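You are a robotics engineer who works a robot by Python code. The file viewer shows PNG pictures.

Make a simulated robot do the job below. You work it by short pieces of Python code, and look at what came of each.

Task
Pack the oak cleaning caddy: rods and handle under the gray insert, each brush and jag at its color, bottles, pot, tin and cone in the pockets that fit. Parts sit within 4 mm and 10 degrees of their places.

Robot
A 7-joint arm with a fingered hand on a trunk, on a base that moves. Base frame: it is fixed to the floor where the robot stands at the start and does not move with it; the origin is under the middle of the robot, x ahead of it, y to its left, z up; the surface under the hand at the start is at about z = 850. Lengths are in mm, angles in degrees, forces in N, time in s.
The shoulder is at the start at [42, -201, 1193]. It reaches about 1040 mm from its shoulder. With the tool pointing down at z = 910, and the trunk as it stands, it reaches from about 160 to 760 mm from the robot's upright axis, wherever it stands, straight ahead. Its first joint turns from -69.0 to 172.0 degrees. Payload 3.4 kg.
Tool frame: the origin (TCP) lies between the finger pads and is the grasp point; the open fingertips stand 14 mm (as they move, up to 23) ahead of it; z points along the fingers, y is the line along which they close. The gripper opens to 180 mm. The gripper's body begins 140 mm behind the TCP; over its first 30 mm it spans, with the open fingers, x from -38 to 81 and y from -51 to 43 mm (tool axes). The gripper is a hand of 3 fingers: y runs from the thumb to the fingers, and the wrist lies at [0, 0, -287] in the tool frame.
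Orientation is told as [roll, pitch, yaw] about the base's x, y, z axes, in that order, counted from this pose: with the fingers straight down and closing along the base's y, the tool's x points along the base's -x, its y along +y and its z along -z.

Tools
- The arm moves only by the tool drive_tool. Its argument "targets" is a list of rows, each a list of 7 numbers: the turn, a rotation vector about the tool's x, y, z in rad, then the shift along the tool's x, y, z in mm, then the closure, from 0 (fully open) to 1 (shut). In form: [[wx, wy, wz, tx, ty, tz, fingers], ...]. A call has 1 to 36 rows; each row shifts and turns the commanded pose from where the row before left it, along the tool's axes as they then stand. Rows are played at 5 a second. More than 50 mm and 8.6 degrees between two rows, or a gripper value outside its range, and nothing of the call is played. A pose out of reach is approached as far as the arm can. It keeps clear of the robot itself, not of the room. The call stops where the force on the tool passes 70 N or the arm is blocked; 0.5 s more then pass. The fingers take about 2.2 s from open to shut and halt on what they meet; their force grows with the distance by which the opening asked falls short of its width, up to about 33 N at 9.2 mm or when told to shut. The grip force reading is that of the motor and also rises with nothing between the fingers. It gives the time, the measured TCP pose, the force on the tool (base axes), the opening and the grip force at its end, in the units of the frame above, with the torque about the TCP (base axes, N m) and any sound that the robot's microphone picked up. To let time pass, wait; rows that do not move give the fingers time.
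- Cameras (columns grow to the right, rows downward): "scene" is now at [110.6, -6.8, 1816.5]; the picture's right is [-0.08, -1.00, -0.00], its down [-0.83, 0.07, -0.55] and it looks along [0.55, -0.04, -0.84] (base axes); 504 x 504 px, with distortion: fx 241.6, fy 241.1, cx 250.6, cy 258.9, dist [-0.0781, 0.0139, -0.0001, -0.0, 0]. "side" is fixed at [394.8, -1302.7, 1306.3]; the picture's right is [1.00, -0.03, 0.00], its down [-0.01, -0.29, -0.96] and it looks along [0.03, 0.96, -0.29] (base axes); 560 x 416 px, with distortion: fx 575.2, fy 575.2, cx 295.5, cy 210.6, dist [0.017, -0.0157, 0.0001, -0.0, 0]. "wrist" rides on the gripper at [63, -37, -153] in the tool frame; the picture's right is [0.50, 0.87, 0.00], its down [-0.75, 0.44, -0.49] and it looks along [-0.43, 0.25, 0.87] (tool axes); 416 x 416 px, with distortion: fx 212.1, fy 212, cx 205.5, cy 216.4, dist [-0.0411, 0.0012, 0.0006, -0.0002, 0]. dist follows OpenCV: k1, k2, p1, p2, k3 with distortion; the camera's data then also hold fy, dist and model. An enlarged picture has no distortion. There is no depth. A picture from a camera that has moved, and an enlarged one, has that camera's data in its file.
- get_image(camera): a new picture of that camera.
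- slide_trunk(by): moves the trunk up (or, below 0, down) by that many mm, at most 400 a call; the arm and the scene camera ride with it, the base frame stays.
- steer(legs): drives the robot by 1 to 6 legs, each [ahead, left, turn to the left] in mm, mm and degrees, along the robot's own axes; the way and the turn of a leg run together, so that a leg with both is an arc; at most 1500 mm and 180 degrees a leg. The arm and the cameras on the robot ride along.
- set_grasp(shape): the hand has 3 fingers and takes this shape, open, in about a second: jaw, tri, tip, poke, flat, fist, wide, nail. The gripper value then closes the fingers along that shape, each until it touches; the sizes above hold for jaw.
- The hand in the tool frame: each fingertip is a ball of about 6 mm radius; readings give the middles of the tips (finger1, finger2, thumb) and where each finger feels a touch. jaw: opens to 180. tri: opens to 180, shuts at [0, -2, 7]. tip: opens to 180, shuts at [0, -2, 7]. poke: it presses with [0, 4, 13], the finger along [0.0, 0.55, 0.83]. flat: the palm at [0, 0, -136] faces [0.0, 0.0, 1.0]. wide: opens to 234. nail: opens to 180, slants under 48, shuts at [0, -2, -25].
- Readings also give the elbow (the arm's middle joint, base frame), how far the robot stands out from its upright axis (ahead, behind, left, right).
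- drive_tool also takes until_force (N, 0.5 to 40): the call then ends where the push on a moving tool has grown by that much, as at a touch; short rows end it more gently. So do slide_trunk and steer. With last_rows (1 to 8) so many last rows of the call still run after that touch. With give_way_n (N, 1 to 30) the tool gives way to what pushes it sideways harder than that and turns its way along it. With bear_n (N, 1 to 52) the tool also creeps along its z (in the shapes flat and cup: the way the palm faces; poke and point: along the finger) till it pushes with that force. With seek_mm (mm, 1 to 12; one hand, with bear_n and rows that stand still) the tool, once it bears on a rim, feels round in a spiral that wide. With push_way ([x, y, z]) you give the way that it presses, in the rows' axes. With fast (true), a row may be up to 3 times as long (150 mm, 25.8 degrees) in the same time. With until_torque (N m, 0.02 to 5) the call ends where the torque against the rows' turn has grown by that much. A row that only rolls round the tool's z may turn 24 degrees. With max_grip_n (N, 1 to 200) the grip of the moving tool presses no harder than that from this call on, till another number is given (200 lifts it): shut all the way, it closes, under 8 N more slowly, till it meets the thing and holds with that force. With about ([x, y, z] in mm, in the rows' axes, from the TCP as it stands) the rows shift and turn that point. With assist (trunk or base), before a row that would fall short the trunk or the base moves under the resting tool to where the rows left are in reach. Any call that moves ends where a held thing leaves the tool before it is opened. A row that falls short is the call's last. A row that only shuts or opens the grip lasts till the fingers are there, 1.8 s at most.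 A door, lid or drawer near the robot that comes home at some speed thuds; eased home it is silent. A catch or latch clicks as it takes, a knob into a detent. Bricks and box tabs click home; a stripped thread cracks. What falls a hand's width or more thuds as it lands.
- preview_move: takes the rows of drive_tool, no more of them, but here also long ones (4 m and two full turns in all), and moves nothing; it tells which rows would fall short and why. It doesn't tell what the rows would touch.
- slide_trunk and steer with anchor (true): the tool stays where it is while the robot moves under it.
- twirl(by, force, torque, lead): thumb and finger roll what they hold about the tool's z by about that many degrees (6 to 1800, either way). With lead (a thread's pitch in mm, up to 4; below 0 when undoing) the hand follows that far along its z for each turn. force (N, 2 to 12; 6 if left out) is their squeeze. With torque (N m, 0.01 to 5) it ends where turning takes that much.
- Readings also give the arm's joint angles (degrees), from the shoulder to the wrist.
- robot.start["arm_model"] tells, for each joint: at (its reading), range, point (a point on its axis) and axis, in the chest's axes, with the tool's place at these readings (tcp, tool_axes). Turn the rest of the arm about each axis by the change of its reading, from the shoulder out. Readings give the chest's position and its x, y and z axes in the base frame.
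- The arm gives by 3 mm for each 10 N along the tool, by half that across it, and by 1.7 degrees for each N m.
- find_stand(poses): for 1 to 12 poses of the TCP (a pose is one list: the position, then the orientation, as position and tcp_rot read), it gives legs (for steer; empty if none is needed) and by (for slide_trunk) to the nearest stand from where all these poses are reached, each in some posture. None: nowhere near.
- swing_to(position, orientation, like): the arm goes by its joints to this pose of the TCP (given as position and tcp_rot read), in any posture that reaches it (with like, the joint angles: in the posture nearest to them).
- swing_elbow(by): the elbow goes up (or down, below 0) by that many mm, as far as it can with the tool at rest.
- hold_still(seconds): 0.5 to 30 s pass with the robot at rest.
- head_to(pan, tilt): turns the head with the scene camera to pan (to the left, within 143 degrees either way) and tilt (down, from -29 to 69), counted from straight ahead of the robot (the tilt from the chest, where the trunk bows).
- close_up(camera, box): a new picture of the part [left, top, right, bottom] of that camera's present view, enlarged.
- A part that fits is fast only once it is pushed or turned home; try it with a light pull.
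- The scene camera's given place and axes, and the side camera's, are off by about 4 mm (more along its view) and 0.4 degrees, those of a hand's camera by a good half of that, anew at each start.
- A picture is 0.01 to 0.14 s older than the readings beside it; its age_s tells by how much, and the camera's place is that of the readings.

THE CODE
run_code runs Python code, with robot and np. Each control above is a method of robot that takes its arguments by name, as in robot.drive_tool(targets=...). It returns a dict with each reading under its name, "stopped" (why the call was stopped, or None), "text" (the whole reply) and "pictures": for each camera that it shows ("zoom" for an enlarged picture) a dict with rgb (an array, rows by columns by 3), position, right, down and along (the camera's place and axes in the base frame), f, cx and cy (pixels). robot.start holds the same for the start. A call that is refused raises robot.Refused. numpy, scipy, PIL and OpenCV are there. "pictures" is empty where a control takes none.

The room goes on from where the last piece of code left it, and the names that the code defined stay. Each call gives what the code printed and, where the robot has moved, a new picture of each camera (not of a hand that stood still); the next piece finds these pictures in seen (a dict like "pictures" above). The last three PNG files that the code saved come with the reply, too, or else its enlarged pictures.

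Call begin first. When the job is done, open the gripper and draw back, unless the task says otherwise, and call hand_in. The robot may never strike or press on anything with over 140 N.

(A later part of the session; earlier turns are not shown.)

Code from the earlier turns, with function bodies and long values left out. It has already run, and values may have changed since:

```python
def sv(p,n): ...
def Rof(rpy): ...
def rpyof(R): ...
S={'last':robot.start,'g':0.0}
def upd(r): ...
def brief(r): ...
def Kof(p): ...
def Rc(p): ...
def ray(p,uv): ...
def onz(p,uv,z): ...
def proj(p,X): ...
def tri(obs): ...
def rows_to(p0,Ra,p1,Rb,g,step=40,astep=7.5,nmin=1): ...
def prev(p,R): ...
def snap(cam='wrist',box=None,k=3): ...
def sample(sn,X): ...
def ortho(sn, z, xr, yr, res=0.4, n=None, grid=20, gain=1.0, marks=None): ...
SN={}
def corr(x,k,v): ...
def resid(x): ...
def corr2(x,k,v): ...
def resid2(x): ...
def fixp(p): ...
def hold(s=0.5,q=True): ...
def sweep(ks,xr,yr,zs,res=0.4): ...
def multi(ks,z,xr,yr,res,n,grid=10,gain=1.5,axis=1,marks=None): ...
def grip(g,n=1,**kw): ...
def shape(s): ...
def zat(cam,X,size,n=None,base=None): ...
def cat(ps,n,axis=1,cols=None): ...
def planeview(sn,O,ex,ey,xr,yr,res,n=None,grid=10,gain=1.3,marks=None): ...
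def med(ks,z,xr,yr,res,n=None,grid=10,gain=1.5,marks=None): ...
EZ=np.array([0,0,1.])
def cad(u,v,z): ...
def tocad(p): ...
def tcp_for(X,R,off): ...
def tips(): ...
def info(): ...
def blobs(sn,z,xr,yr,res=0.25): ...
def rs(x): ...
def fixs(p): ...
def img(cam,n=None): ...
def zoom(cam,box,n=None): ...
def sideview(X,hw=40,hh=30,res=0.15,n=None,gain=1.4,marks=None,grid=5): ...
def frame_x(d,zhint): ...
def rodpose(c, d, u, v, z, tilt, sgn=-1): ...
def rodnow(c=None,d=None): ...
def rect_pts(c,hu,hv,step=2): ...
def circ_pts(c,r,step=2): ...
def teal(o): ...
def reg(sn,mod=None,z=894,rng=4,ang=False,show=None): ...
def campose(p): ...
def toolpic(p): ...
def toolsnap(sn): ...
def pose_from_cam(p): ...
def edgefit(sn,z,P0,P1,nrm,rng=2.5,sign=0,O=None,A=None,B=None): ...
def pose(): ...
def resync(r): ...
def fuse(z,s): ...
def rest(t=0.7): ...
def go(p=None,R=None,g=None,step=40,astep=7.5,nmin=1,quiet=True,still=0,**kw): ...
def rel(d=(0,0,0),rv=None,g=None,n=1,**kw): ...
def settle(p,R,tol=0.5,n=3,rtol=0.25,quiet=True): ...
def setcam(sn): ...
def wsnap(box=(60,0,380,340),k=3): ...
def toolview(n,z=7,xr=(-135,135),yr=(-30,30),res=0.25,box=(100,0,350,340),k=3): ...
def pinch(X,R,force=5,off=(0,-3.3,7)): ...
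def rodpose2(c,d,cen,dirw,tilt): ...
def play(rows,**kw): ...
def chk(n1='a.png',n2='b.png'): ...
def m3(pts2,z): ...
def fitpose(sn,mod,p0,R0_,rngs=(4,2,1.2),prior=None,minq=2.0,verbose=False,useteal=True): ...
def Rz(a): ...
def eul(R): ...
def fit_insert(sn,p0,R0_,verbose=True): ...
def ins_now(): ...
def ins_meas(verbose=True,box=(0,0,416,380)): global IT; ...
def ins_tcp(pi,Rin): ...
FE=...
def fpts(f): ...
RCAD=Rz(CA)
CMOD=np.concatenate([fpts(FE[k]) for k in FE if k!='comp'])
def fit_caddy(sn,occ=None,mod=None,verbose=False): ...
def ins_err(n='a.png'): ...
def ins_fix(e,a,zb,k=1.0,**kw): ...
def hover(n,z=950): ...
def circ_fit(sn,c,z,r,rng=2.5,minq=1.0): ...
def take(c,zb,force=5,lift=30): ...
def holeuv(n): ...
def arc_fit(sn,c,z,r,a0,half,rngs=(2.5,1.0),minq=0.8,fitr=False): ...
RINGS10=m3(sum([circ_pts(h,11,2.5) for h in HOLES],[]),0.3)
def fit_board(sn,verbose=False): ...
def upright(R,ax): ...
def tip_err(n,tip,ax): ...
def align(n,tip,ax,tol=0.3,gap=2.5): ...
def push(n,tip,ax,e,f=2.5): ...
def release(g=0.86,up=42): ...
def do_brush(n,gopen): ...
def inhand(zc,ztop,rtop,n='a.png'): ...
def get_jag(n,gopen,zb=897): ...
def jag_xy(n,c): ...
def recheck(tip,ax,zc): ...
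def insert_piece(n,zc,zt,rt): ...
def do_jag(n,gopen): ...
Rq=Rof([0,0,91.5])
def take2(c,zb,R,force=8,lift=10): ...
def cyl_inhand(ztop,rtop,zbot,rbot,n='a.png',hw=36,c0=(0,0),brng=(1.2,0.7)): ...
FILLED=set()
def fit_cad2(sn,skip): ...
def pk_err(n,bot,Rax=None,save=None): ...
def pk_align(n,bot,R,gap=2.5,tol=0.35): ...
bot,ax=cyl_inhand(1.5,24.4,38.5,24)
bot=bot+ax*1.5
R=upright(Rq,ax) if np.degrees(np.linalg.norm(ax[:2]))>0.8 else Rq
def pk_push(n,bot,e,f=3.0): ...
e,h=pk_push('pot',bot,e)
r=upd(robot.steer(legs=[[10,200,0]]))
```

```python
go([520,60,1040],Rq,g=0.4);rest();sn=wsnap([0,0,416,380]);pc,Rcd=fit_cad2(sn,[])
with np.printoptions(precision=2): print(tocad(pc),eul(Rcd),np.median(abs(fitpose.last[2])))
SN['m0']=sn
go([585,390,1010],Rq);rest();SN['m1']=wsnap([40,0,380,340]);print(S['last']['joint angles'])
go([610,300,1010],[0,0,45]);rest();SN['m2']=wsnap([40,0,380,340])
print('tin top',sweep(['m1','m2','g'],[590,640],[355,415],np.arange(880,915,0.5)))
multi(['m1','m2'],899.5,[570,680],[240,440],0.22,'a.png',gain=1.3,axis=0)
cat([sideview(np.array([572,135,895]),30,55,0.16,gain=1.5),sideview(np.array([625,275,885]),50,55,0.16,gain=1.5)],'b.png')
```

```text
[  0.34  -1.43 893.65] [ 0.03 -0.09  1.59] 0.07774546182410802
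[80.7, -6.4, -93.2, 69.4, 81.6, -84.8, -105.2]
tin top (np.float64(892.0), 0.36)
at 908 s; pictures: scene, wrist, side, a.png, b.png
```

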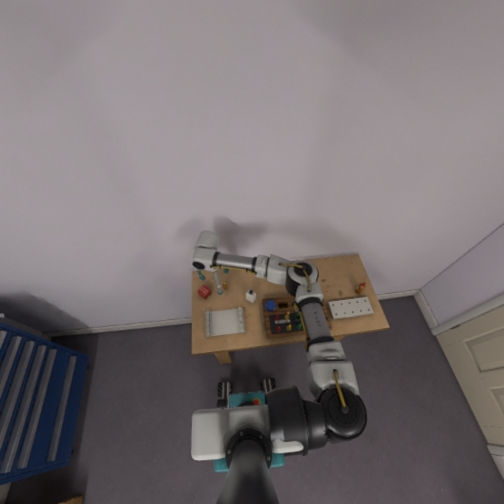

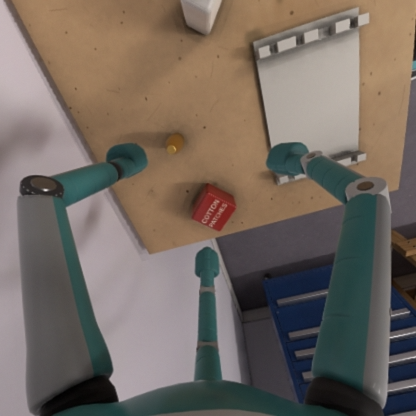

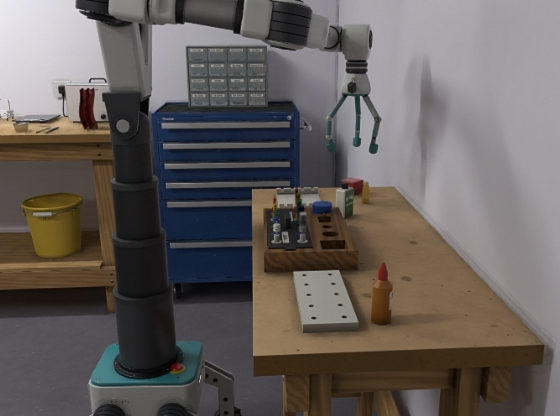

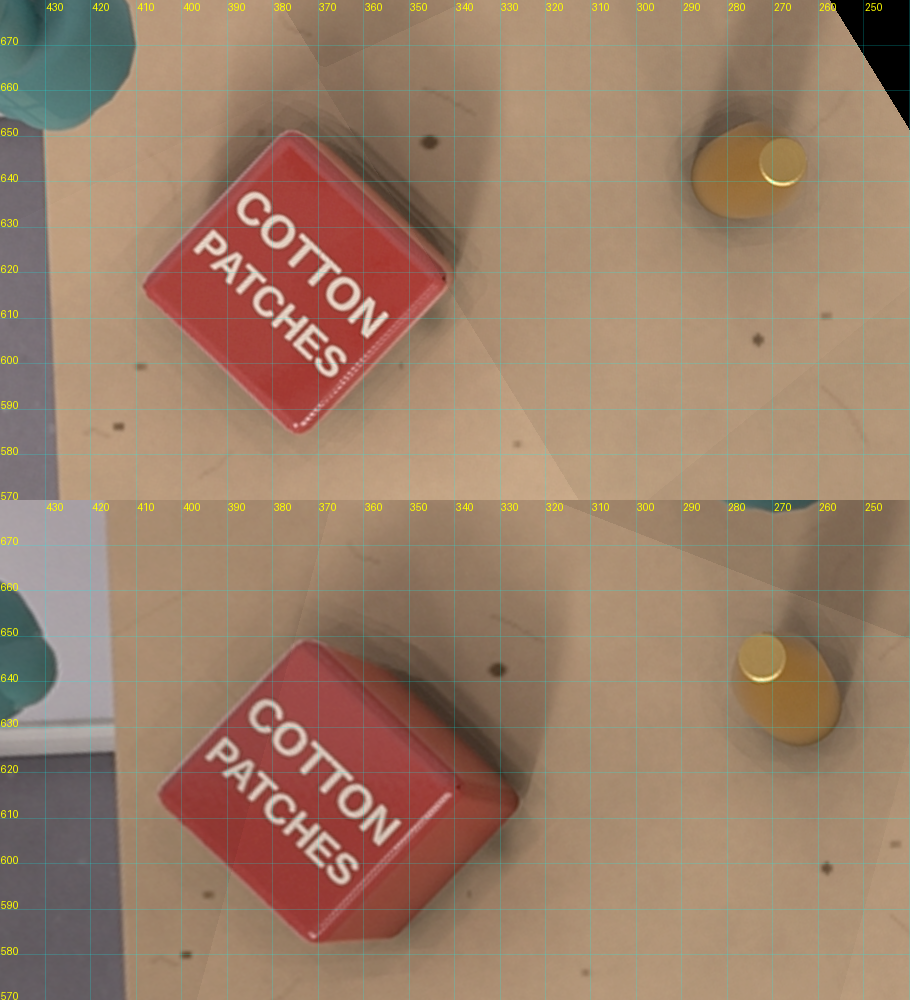

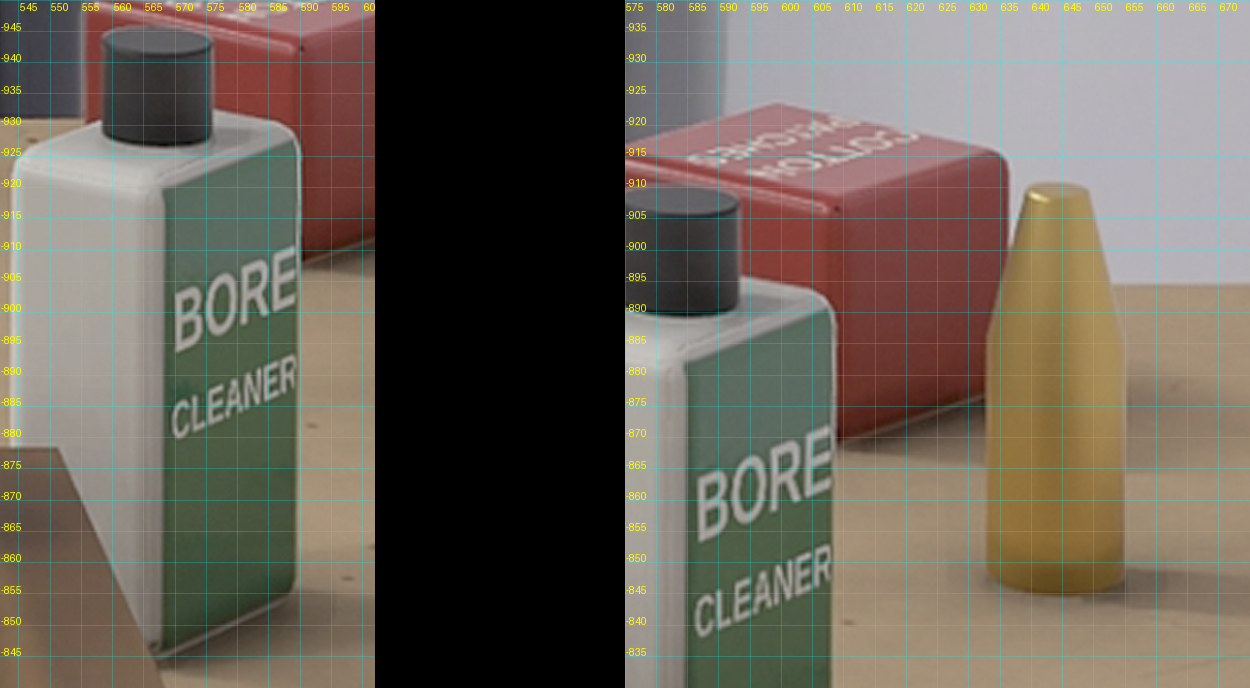

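```python
Rt=Rof([0,0,46.7]);T=np.array([617.7,376.3,925]);go(T+[0,0,60],Rt,g=0.6);go(T,Rt,step=15);settle(T,Rt,n=1,tol=0.8);info()
sn=wsnap([110,80,300,270],3)
planeview(sn,[617.7,376.3,889],Rz(46.7)[:,0],-Rz(46.7)[:,1],[-45,45],[-45,45],0.13,'a.png',gain=1.4,grid=5);print(Rz(46.7).T@(sn['base']['position']-[617.7,376.3,889]))
```

```text
pos [616.5, 375.9, 924.9] [0.0, 0.1, 46.9] F [0.21, 0.19, 0.02] Tq [0.03, 0.02, 0.0] gap 72.0 gf 0.0 tips [[36.6, 21.3, 7.2], [-36.4, 21.1, 8.8], [0.6, -42.3, 6.4]] touch None
[-63.3 -38.1 192.2]
at 913 s; pictures: scene, wrist, side, a.png
```

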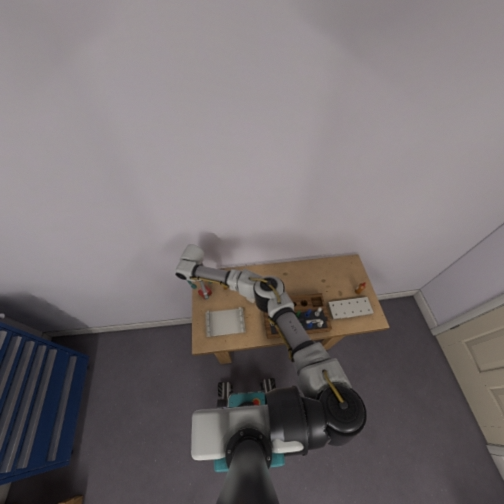

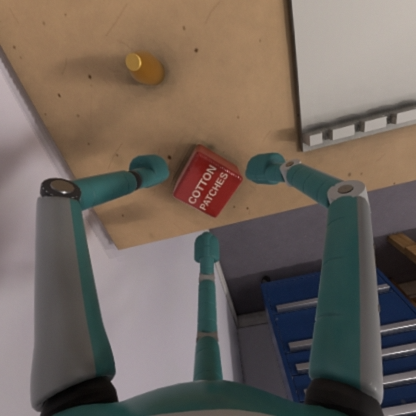

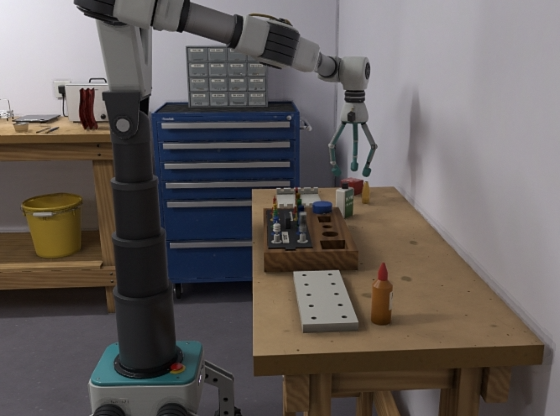

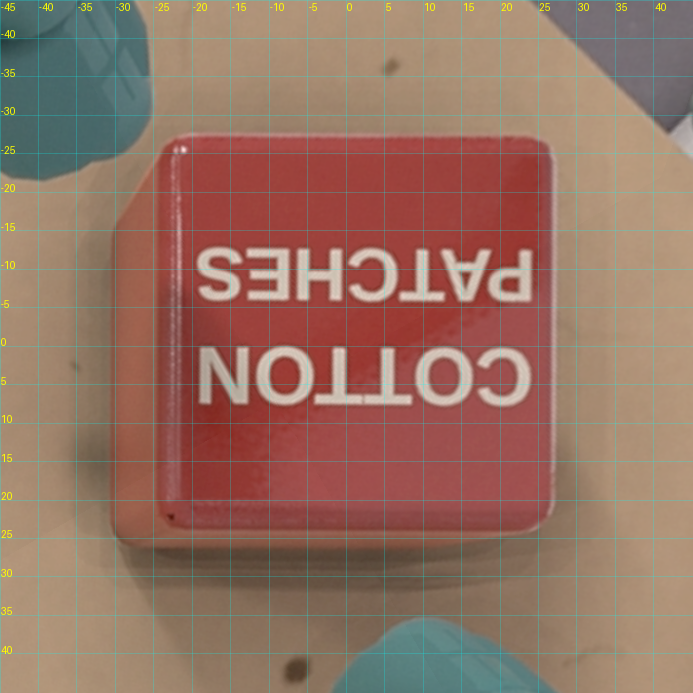

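```python
take2([617.35,378.5],883,Rof([0,0,46.5]),8,lift=12)
sn=toolsnap(wsnap([125,100,285,260],4))
cat([planeview(sn,[0,0,z],[1,0,0],[0,1,0],[-40,40],[-40,40],0.14,grid=5,gain=1.6) for z in(1,37.5)],'a.png')
p,R=pose();sideview(p+[0,0,-22],45,35,0.15,'b.png',gain=1.6);
```

```text
pos [617.0, 378.0, 890.6] [0.1, 0.1, 46.8] F [-0.14, 0.02, -0.58] Tq [-0.02, 0.03, -0.04] gap 52.6 gf 8.3 tips [[30.6, 17.1, 6.0], [-29.5, 15.9, 7.5], [-0.3, -29.4, 6.2]] touch [[27.0, 17.5, 6.3], [-26.0, 15.8, 7.3], [-0.8, -24.6, 6.3]]
 pos [618.0, 378.0, 901.3] [0.1, 0.1, 46.8] F [0.33, 0.1, -0.57] Tq [0.0, 0.02, 0.0] gap 52.6 gf 8.1 tips [[29.0, 18.9, 7.7], [-29.4, 17.1, 6.6], [-0.5, -27.5, 6.2]] touch [[26.0, 17.8, 7.0], [-26.2, 16.6, 6.5], [0.1, -24.1, 6.2]]
at 922 s; pictures: scene, wrist, side, a.png, b.png
```

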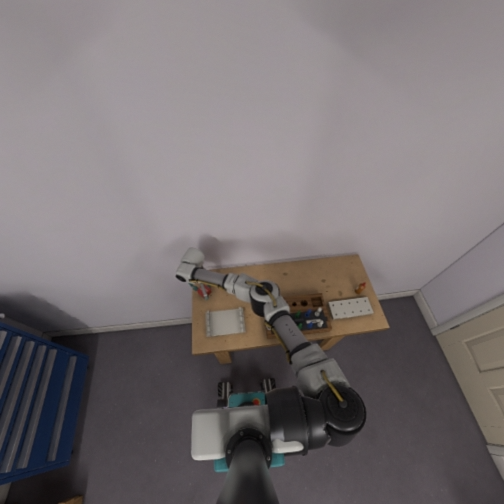

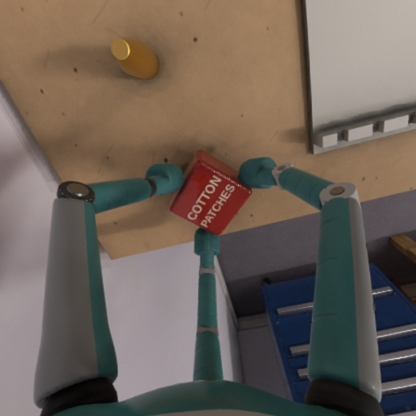

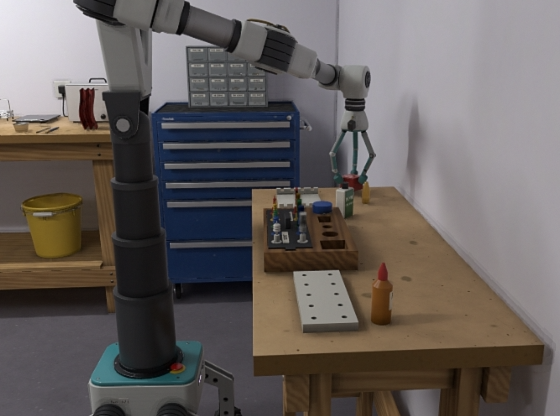

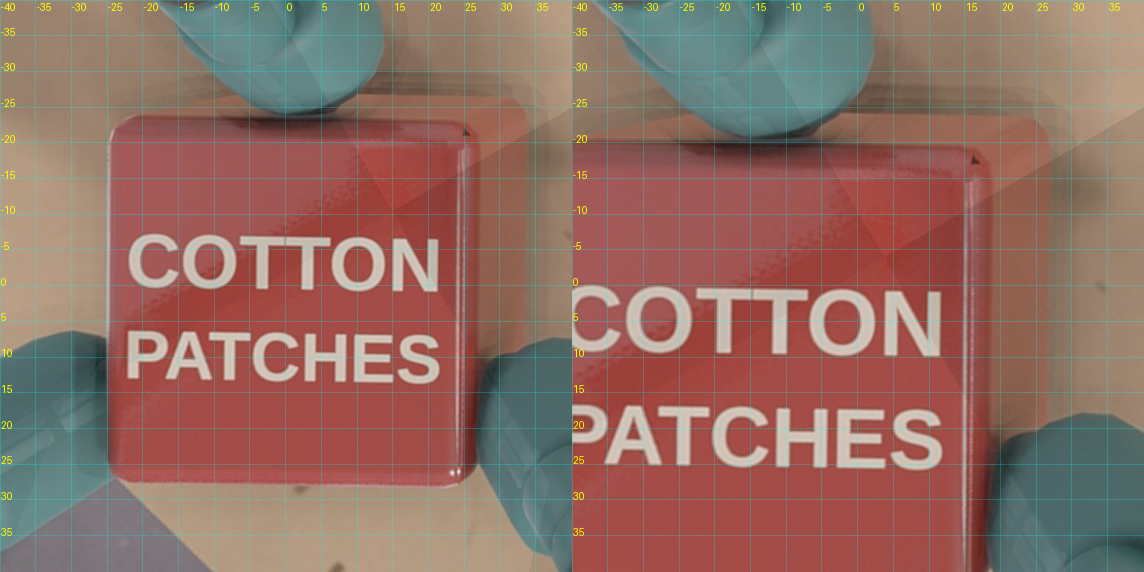

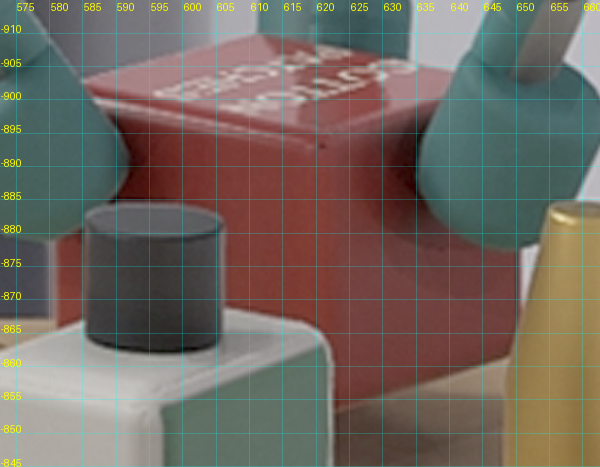

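```python
EX,EY=np.eye(3)[:2]
def box_inhand(hx,hy,ztop,zbot,c0,rng=2.5,n='a.png',topvis=(1,1)):
    sn=toolsnap(wsnap([125,100,285,260],4));c=np.array(c0,float);O=np.zeros(3)
    def ef(z,P0,P1,nr): return edgefit(sn,z,P0,P1,nr,rng=rng,O=O,A=EX,B=EY)[0]
    # far top silhouettes (-x,+y) and near bottom silhouettes (+x,-y)
    l=[-ef(ztop,c+[-hx,a],c+[-hx,b],(-1,0)) for a,b in[(-hy+5,-hy/3),(-hy/3,hy/5)]]
    f=[ef(ztop,c+[a,hy],c+[b,hy],(0,1)) for a,b in[(-hx+6,-hx/3),(hx/3,hx-6)]]
    rb=[ef(zbot,c+[hx,a],c+[hx,b],(1,0)) for a,b in[(-hy+5,-hy/3),(-hy/3,hy/5)]]
    nb=[-ef(zbot,c+[a,-hy],c+[b,-hy],(0,-1)) for a,b in[(2,hx/2),(hx/2,hx-5)]]
    yaw=np.degrees((f[1]-f[0])/(hx*4/3-6))
    with np.printoptions(precision=2): print('left',np.array(l),'far',np.array(f),'right bottom',np.array(rb),'near bottom',np.array(nb),'yaw',round(yaw,2))
    cat([planeview(sn,[0,0,z],[1,0,0],[0,1,0],[-40,40],[-40,40],0.16,grid=5,gain=1.6) for z in(ztop,zbot)],n)
    return l,f,rb,nb,yaw
p,R=pose();go([p[0],p[1],1012],step=12);go([570,100,1012],[0,0,90.6],step=20);go([510,-187,1012],step=20);go([510,-187,965],step=12,until_force=3);rest();info()
l,f,rb,nb,yaw=box_inhand(26,26,1,37.5,(0.9,2.2))
```

```text
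pos [511.5, -188.5, 967.2] [0.0, 0.2, 90.5] F [0.09, -0.32, -0.43] Tq [0.0, 0.01, 0.0] gap 51.9 gf 8.3 tips [[29.0, 18.9, 7.7], [-29.4, 17.1, 6.6], [-0.3, -28.5, 5.9]] touch [[25.8, 17.8, 7.2], [-25.9, 16.9, 6.8], [-0.4, -24.3, 6.3]]
left [ 0.1  -0.04] far [-1.91  0.24] right bottom [-0.09 -0.36] near bottom [-1.77  0.46] yaw 4.3
at 935 s; pictures: scene, wrist, side, a.png
```

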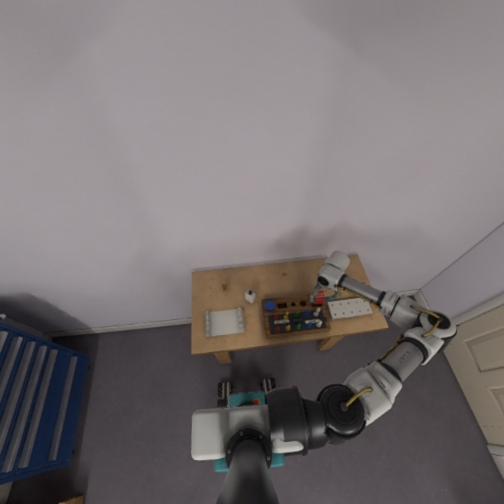

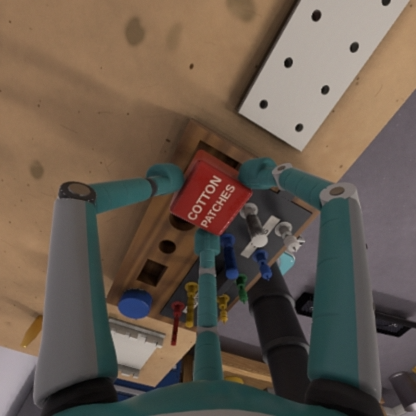

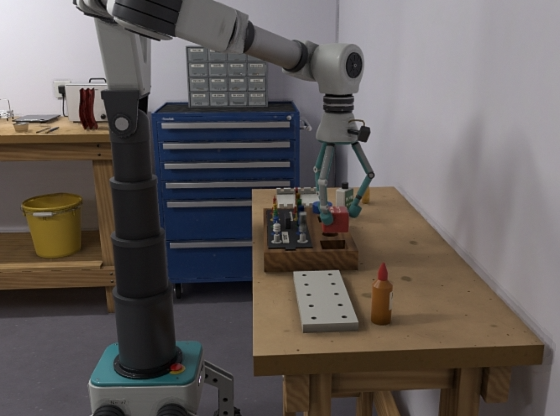

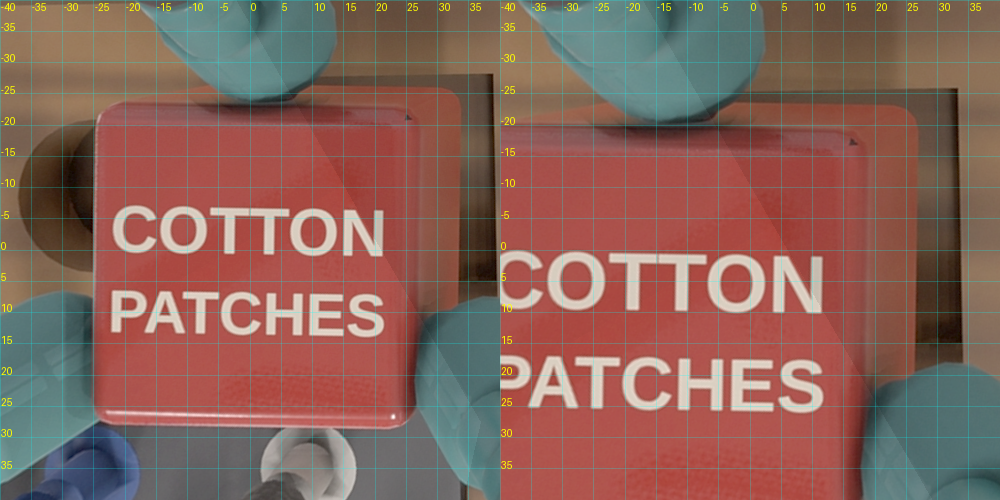

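```python
bot=np.array([0.55,2.25,40.5]);Rt=Rof([0,0,92.55])
go([510,-187,950],Rt,step=6,until_force=3);settle([510,-187,950],Rt,n=2,tol=2,rtol=0.25)
e,h=pk_align('tin',bot,Rt);info();print(rpyof(pose()[1]))
sideview(h+[0,-26,12],40,25,0.12,'b.png',gain=1.6);
```

```text
err [0.37 0.85 3.55] caddy [ -0.8   -1.56 894.01] [-0.07  0.06  1.56] n 487 0.062
 err [-0.4   0.9   2.89] caddy [ -0.3   -1.96 894.13] [-0.12  0.13  1.52] n 477 0.067
 err [-0.2  -0.19  2.55] caddy [ -0.75  -1.31 894.28] [-0.02  0.17  1.56] n 491 0.06
 pos [508.4, -187.2, 936.6] [-0.1, -0.1, 92.0] F [0.06, 0.25, -0.41] Tq [0.04, -0.01, 0.01] gap 52.1 gf 8.2 tips [[29.0, 18.9, 7.7], [-29.4, 17.1, 6.6], [-0.2, -27.9, 6.6]] touch [[26.2, 18.3, 7.4], [-26.4, 16.9, 6.7], [0.1, -24.2, 6.1]]
[-0.1 -0.2 92.3]
at 944 s; pictures: scene, wrist, side, c.png, b.png
```

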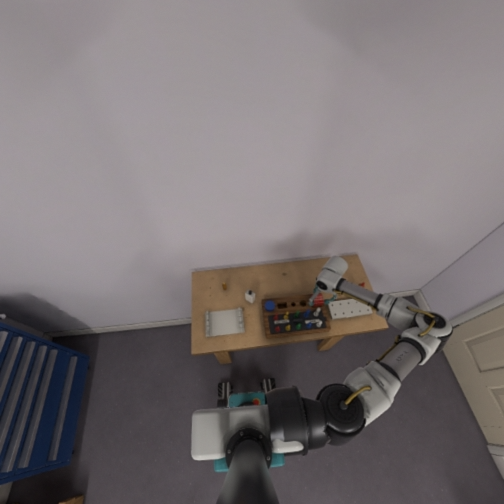

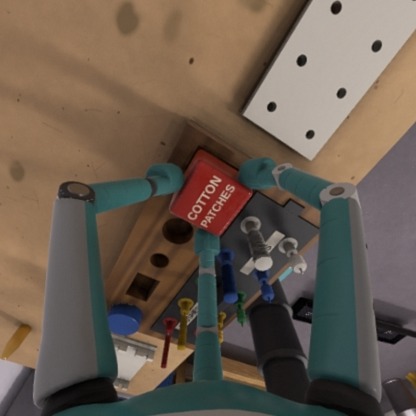

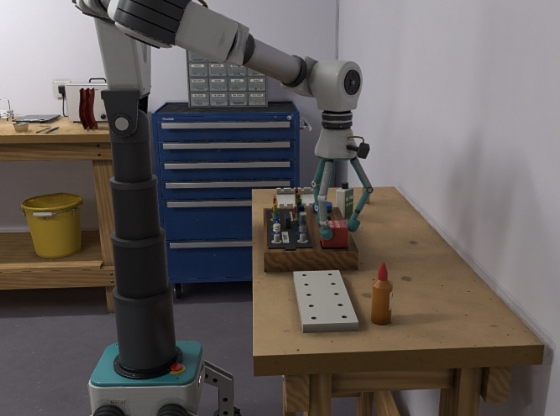

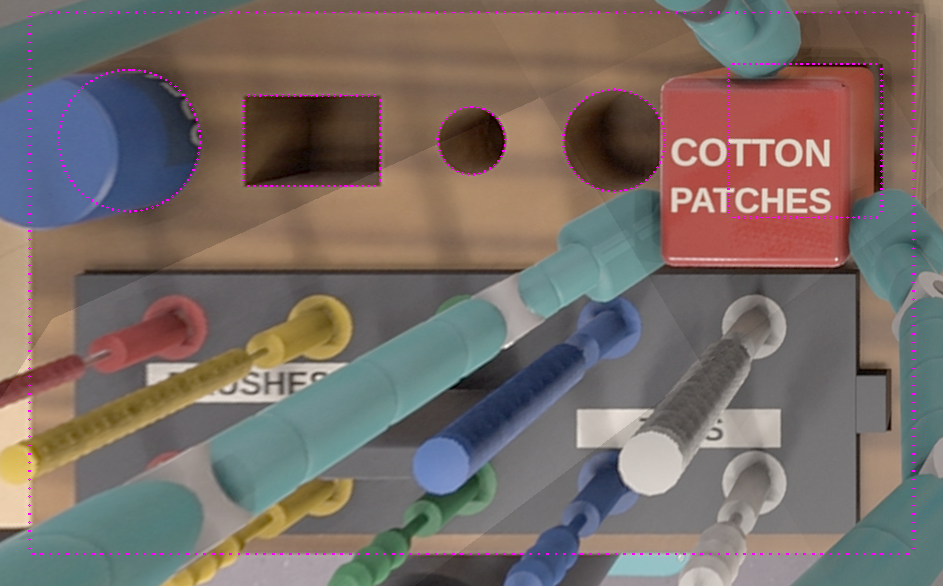

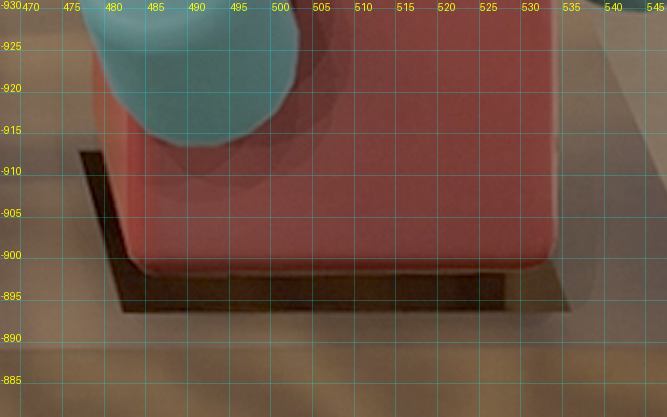

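```python
rel([0.4,0,-1]);rest();e[2]-=1
e,h=pk_push('tin',bot,e)
sideview(h+[0,-26,12],40,25,0.12,'b.png',gain=1.6);
```

```text
pos [511.3, -188.7, 914.7] [-0.1, 0.0, 92.0] F [0.76, -0.55, 1.45] Tq [-0.04, 0.01, 0.01] gap 52.2 gf 8.7 tips [[29.0, 18.9, 7.7], [-29.4, 17.1, 6.6], [-0.2, -27.9, 6.6]] touch [[25.9, 17.6, 6.9], [-25.7, 16.6, 6.7], [-0.4, -23.4, 5.8]]
 err [  0.35  -0.37 -20.76] caddy [ -0.2   -1.2  893.83] [-0.07  0.13  1.46] n 478 0.064
at 950 s; pictures: scene, wrist, side, b.png
```

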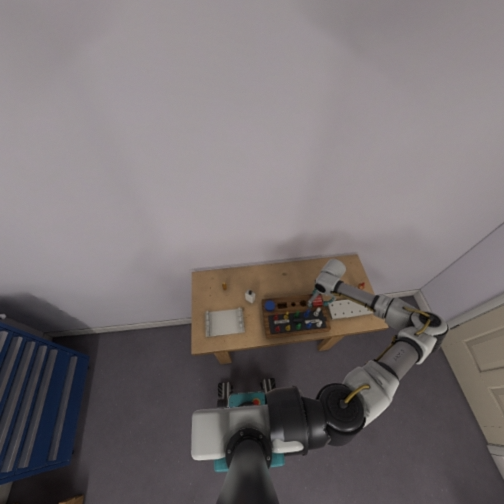

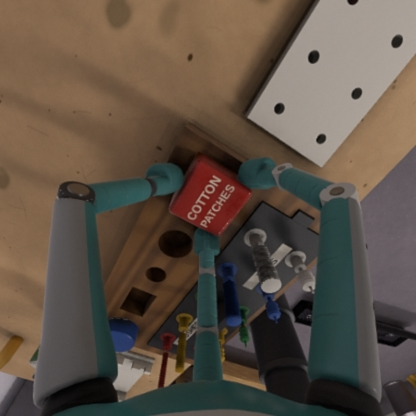

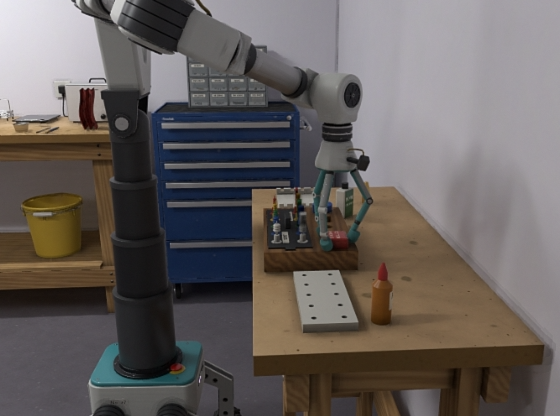

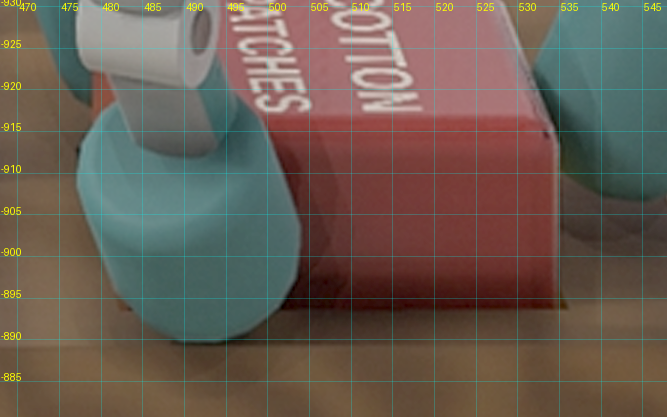

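```python
grip(0.64,2);grip(0.61,2);hold();info()
rel(EZ*70,n=8,until_force=3);FILLED.add('tin')
go([540,-100,1020],Rq,g=0.79);go([643.5,272,1010],Rq);T=np.array([643.5,272,935]);go(T,Rq,step=15);settle(T,Rq,n=1,tol=0.8);info()
z=setcam(zoom('wrist',[160,130,256,226]))
c,r,q,k=circ_fit(z,[643.5,272],909.7,5);print(c,r,q,k)
cb=arc_fit(z,c,851,11,-60,60,minq=0.5);print(cb)
cat([planeview(z,[0,0,zz],[0,-1,0],[-1,0,0],[-272-25,-272+25],[-643.5-25,-643.5+25],0.12,grid=5,gain=1.5,marks=[(-cc[1],-cc[0],rr)]) for zz,cc,rr in[(909.7,c,r),(851,cb[0],11)]],'a.png')
```

```text
pos [509.8, -188.9, 912.3] [-0.1, -0.1, 92.0] F [0.2, 0.05, 0.2] Tq [0.02, 0.01, 0.0] gap 69.6 gf 0.0 tips [[34.6, 20.2, 7.1], [-36.0, 21.2, 6.5], [-0.8, -41.6, 7.6]] touch None
 pos [643.8, 270.8, 933.6] [0.0, 0.4, 91.2] F [0.0, -0.08, 0.04] Tq [0.02, 0.0, 0.01] gap 38.7 gf 0.1 tips [[21.7, 12.1, 6.7], [-21.3, 13.0, 7.7], [-0.4, -24.9, 7.3]] touch None
[642.3 272.  909.7] 4.703829706092673 0.28211057794637606 42
(array([642.4, 271. , 851. ]), 0.08991423978835439, 37)
at 963 s; pictures: scene, wrist, side, a.png
```

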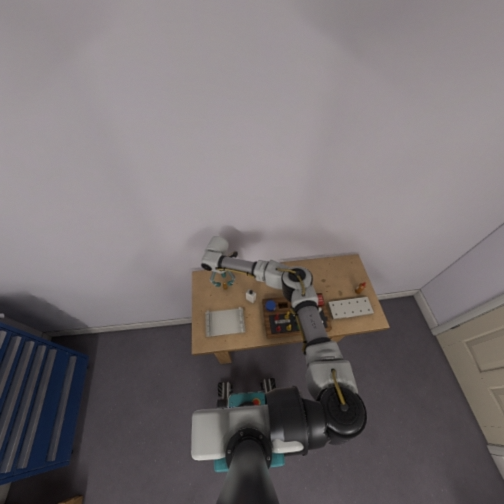

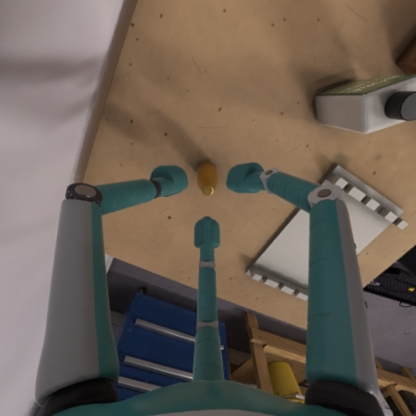

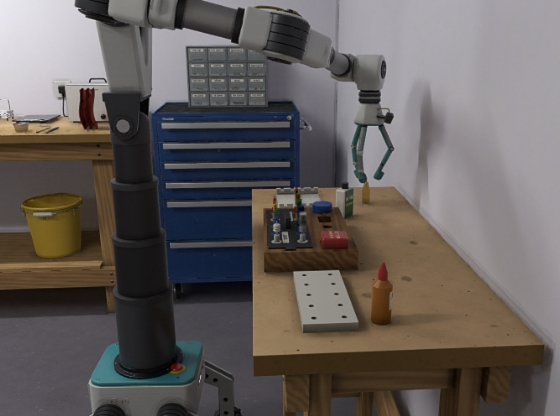

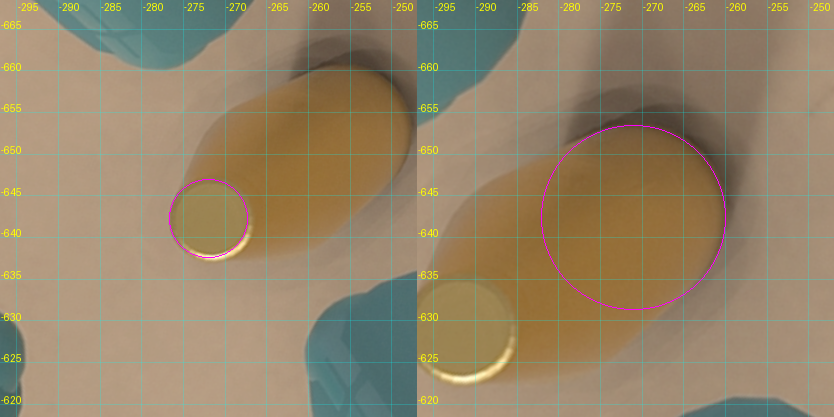

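```python
take2([642.2,271.4],880,Rq,10,lift=12)
assert all(t is not None for t in S['last']['touch'])
p,R=pose();go([p[0],p[1],1005],step=12);go([560,0,1005],step=20);go([506,-71,1005],step=20);go([506,-71,965],step=12,until_force=3);rest();info()
bot,ax=cyl_inhand(7+880-909.5,5.1,7+880-851,11,hw=20,brng=(2,1,0.7))
p,R=pose();sideview(p+[0,0,-22],30,30,0.12,'b.png',gain=1.6,marks=[p+R@bot]);
```

```text
pos [641.7, 271.2, 887.2] [-0.3, 0.2, 91.6] F [-0.37, 0.25, -0.16] Tq [0.02, -0.01, -0.01] gap 19.7 gf 10.3 tips [[12.9, 7.2, 7.9], [-12.2, 6.7, 5.6], [-0.1, -13.8, 6.5]] touch [[10.1, 6.6, 7.1], [-8.6, 5.3, 6.3], [0.6, -9.8, 6.6]]
 pos [642.9, 271.0, 899.8] [-0.3, 0.2, 91.6] F [0.26, 0.31, -1.23] Tq [0.01, 0.0, 0.03] gap 19.7 gf 9.7 tips [[12.9, 7.2, 7.9], [-12.7, 8.4, 6.6], [-0.1, -13.8, 6.5]] touch [[10.1, 6.4, 7.6], [-8.2, 5.7, 5.4], [-0.5, -10.2, 6.6]]
 pos [505.4, -72.0, 965.7] [0.0, 0.4, 91.6] F [-0.07, -0.36, -1.22] Tq [0.02, 0.0, -0.03] gap 19.6 gf 10.0 tips [[12.1, 7.9, 7.1], [-11.9, 8.7, 6.2], [-0.6, -13.7, 6.5]] touch [[9.9, 6.6, 6.5], [-9.0, 6.1, 6.3], [-0.5, -10.5, 6.2]]
top [ -0.07   0.6  -22.5 ] 0.07 40 bottom [ 0.64  0.41 36.  ] 0.01 40 tilt [ 0.69 -0.19]
at 982 s; pictures: scene, wrist, side, a.png, b.png
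```

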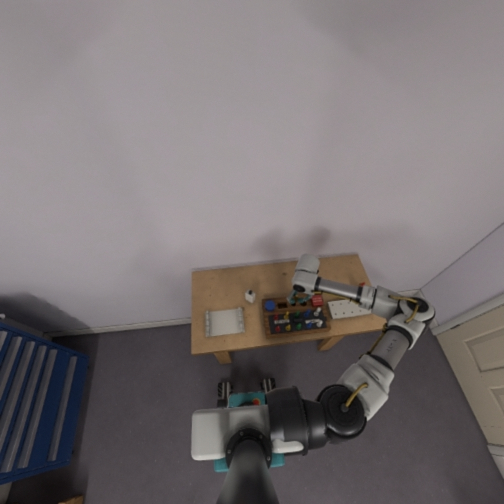

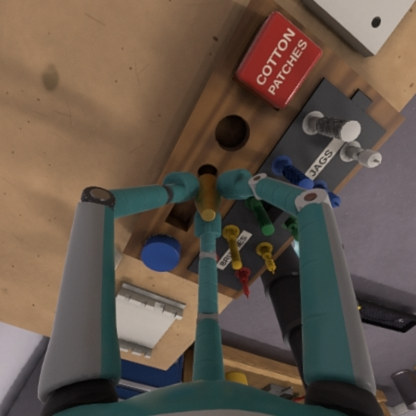

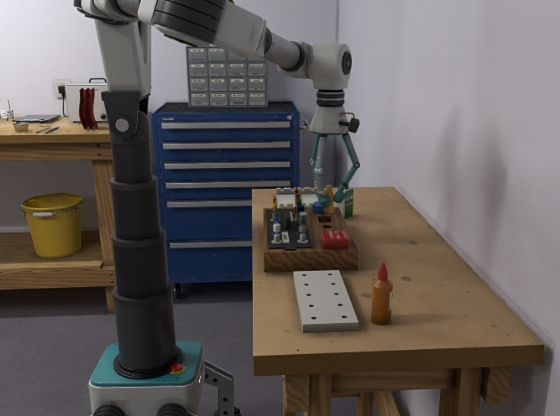

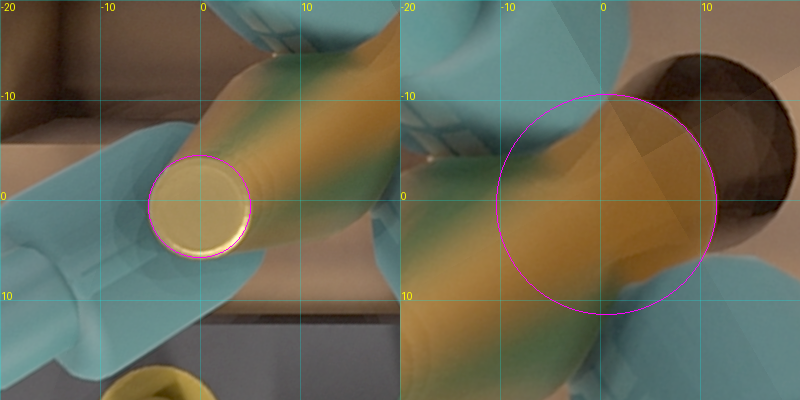

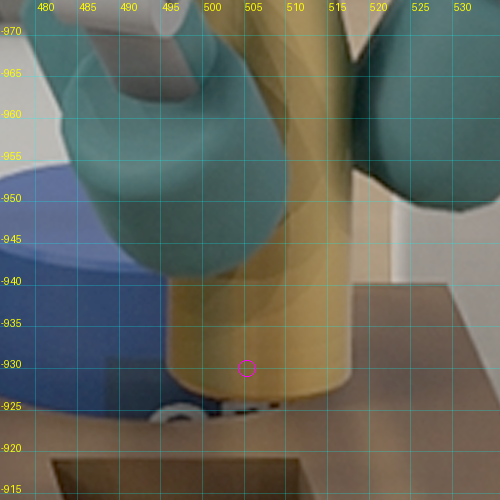

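```python
bot=bot+ax*1.5
e,h=pk_align('cone',bot,Rq);info()
sideview(h+[0,0,8],25,18,0.08,'b.png',gain=1.6);
```

```text
err [2.19 0.36 3.95] caddy [ -1.16  -1.   893.78] [-0.1   0.08  1.58] n 513 0.059
 err [0.3  0.56 3.18] caddy [ -0.44  -0.86 893.84] [-0.05 -0.03  1.47] n 496 0.06
 err [-0.55 -0.43  2.39] caddy [  0.15  -0.8  893.97] [-0.14 -0.01  1.41] n 507 0.06
 err [-0.2   0.51  2.65] caddy [ -0.09  -1.39 893.84] [0.09 0.06 1.5 ] n 503 0.053
 err [0.12 0.38 2.05] caddy [ -0.52  -1.57 893.84] [-0.   -0.01  1.49] n 501 0.058
 pos [504.3, -70.9, 933.0] [-0.4, -0.1, 91.5] F [0.5, -0.14, -1.21] Tq [0.0, -0.01, -0.02] gap 19.2 gf 10.0 tips [[12.7, 7.7, 6.4], [-12.0, 7.9, 7.1], [0.6, -14.4, 6.8]] touch [[8.2, 5.9, 7.2], [-9.2, 6.1, 7.4], [-0.4, -10.6, 5.8]]
at 990 s; pictures: scene, wrist, side, c.png, b.png
```

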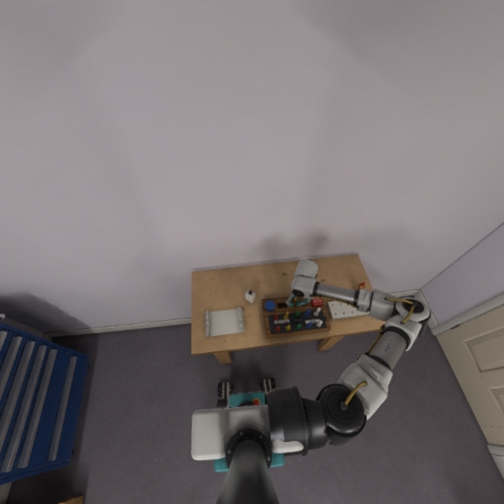

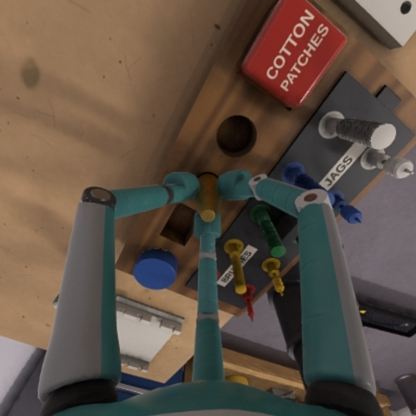

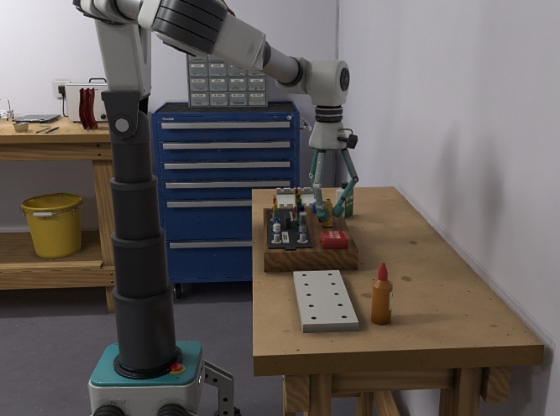

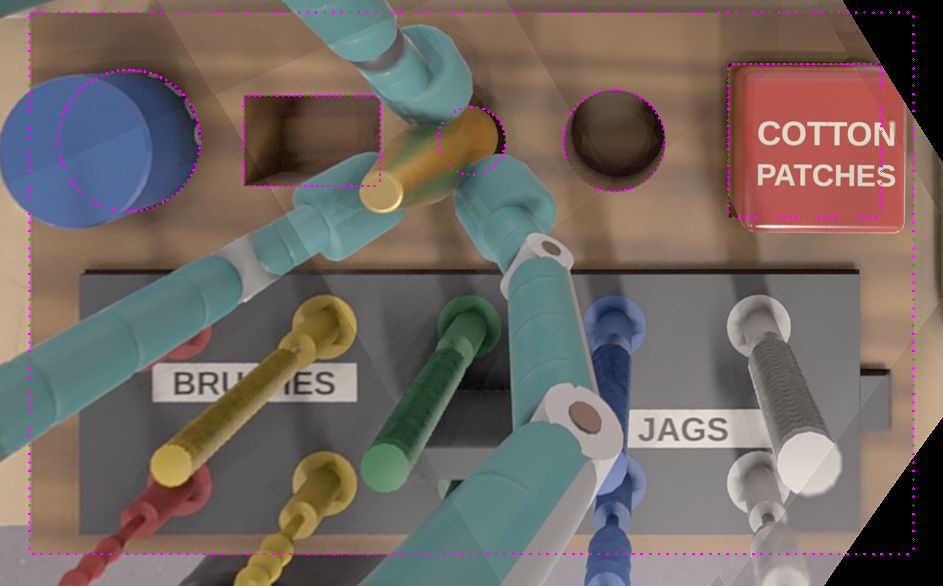

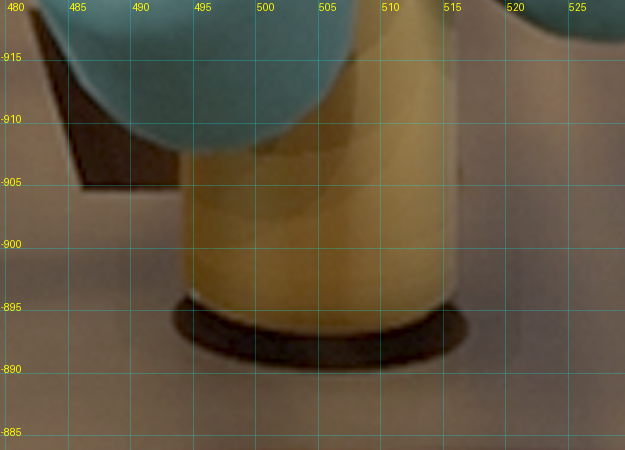

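```python
import inspect
e,h=pk_push('cone',bot,e)
print(e)
```

```text
 pos [505.1, -70.8, 910.9] [-0.5, -0.1, 91.5] F [-0.43, -0.09, 2.24] Tq [-0.02, 0.01, 0.01] gap 18.8 gf 9.7 tips [[12.7, 7.7, 6.4], [-12.6, 7.2, 5.9], [0.6, -14.4, 6.8]] touch [[9.2, 6.1, 7.0], [-9.0, 5.9, 6.2], [0.1, -10.0, 7.0]]
 err [  0.97  -0.95 -20.71] caddy [ -1.09  -0.29 893.64] [-0.01  0.02  1.59] n 467 0.072
[  1.   -0.9 -20.7]
at 994 s; pictures: scene, wrist, side, 2838_zoom.png, 2839_zoom.png, 2840_zoom.png
```

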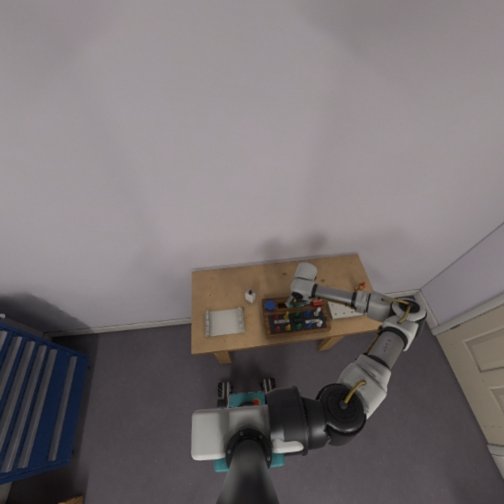

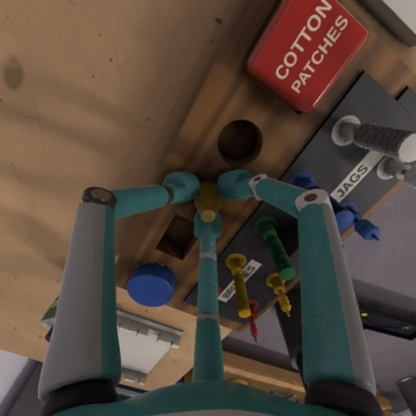

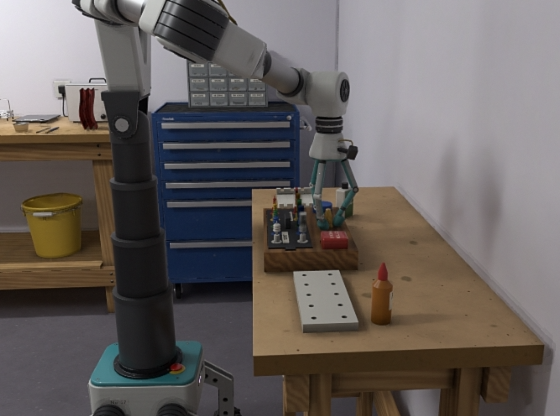

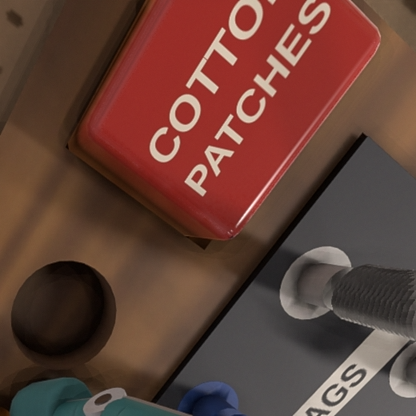

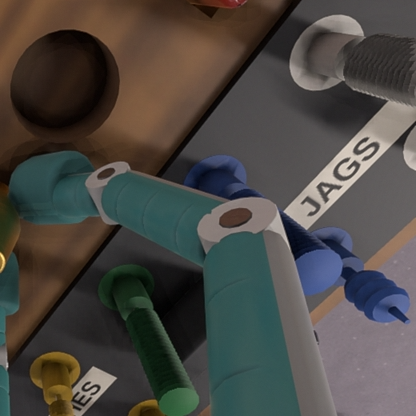

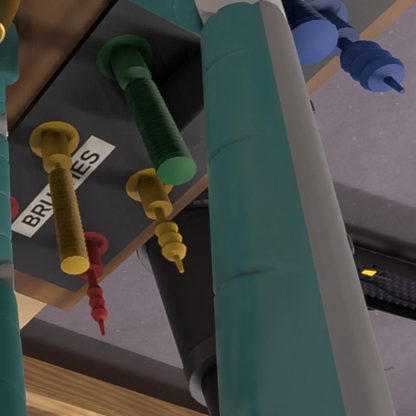

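```python
grip(0.83,2);grip(0.80,2);info()
r=rel(EZ*70,n=8,until_force=3);rest();info();print(r['stopped'])
FILLED.add('cone')
print(FE)
sideview(cad(FE['cone'][1],FE['cone'][2],905),70,50,0.25,'b.png')
```

```text
pos [507.4, -72.9, 910.1] [-0.4, -0.1, 91.5] F [0.29, 0.03, -0.09] Tq [-0.03, 0.0, 0.02] gap 38.4 gf 0.1 tips [[20.8, 12.4, 7.0], [-21.7, 12.3, 7.2], [0.1, -25.0, 7.9]] touch None
 pos [505.6, -72.6, 979.2] [-0.4, -0.1, 91.5] F [0.11, -0.16, 0.01] Tq [-0.03, -0.01, 0.04] gap 38.4 gf 0.0 tips [[20.8, 12.4, 7.0], [-21.7, 12.3, 7.2], [0.1, -25.0, 7.9]] touch None
None
{'comp': ['r', np.float64(0.0), np.float64(0.0), 45.88, 135.63], 'pot': ['c', np.float64(90.8), np.float64(119.73), 24.75], 'cone': ['c', np.float64(90.76), np.float64(-0.03), 11.81], 'oil': ['c', np.float64(90.79), np.float64(-49.93), 17.79], 'rect': ['r', np.float64(90.79), np.float64(55.87), 15.88, 23.85], 'tin': ['r', np.float64(90.77), np.float64(-116.76), 26.87, 26.87], 'out': ['r', np.float64(40.93), np.float64(0.0), 94.8, 154.64]}
at 1000 s; pictures: scene, wrist, side, b.png
```

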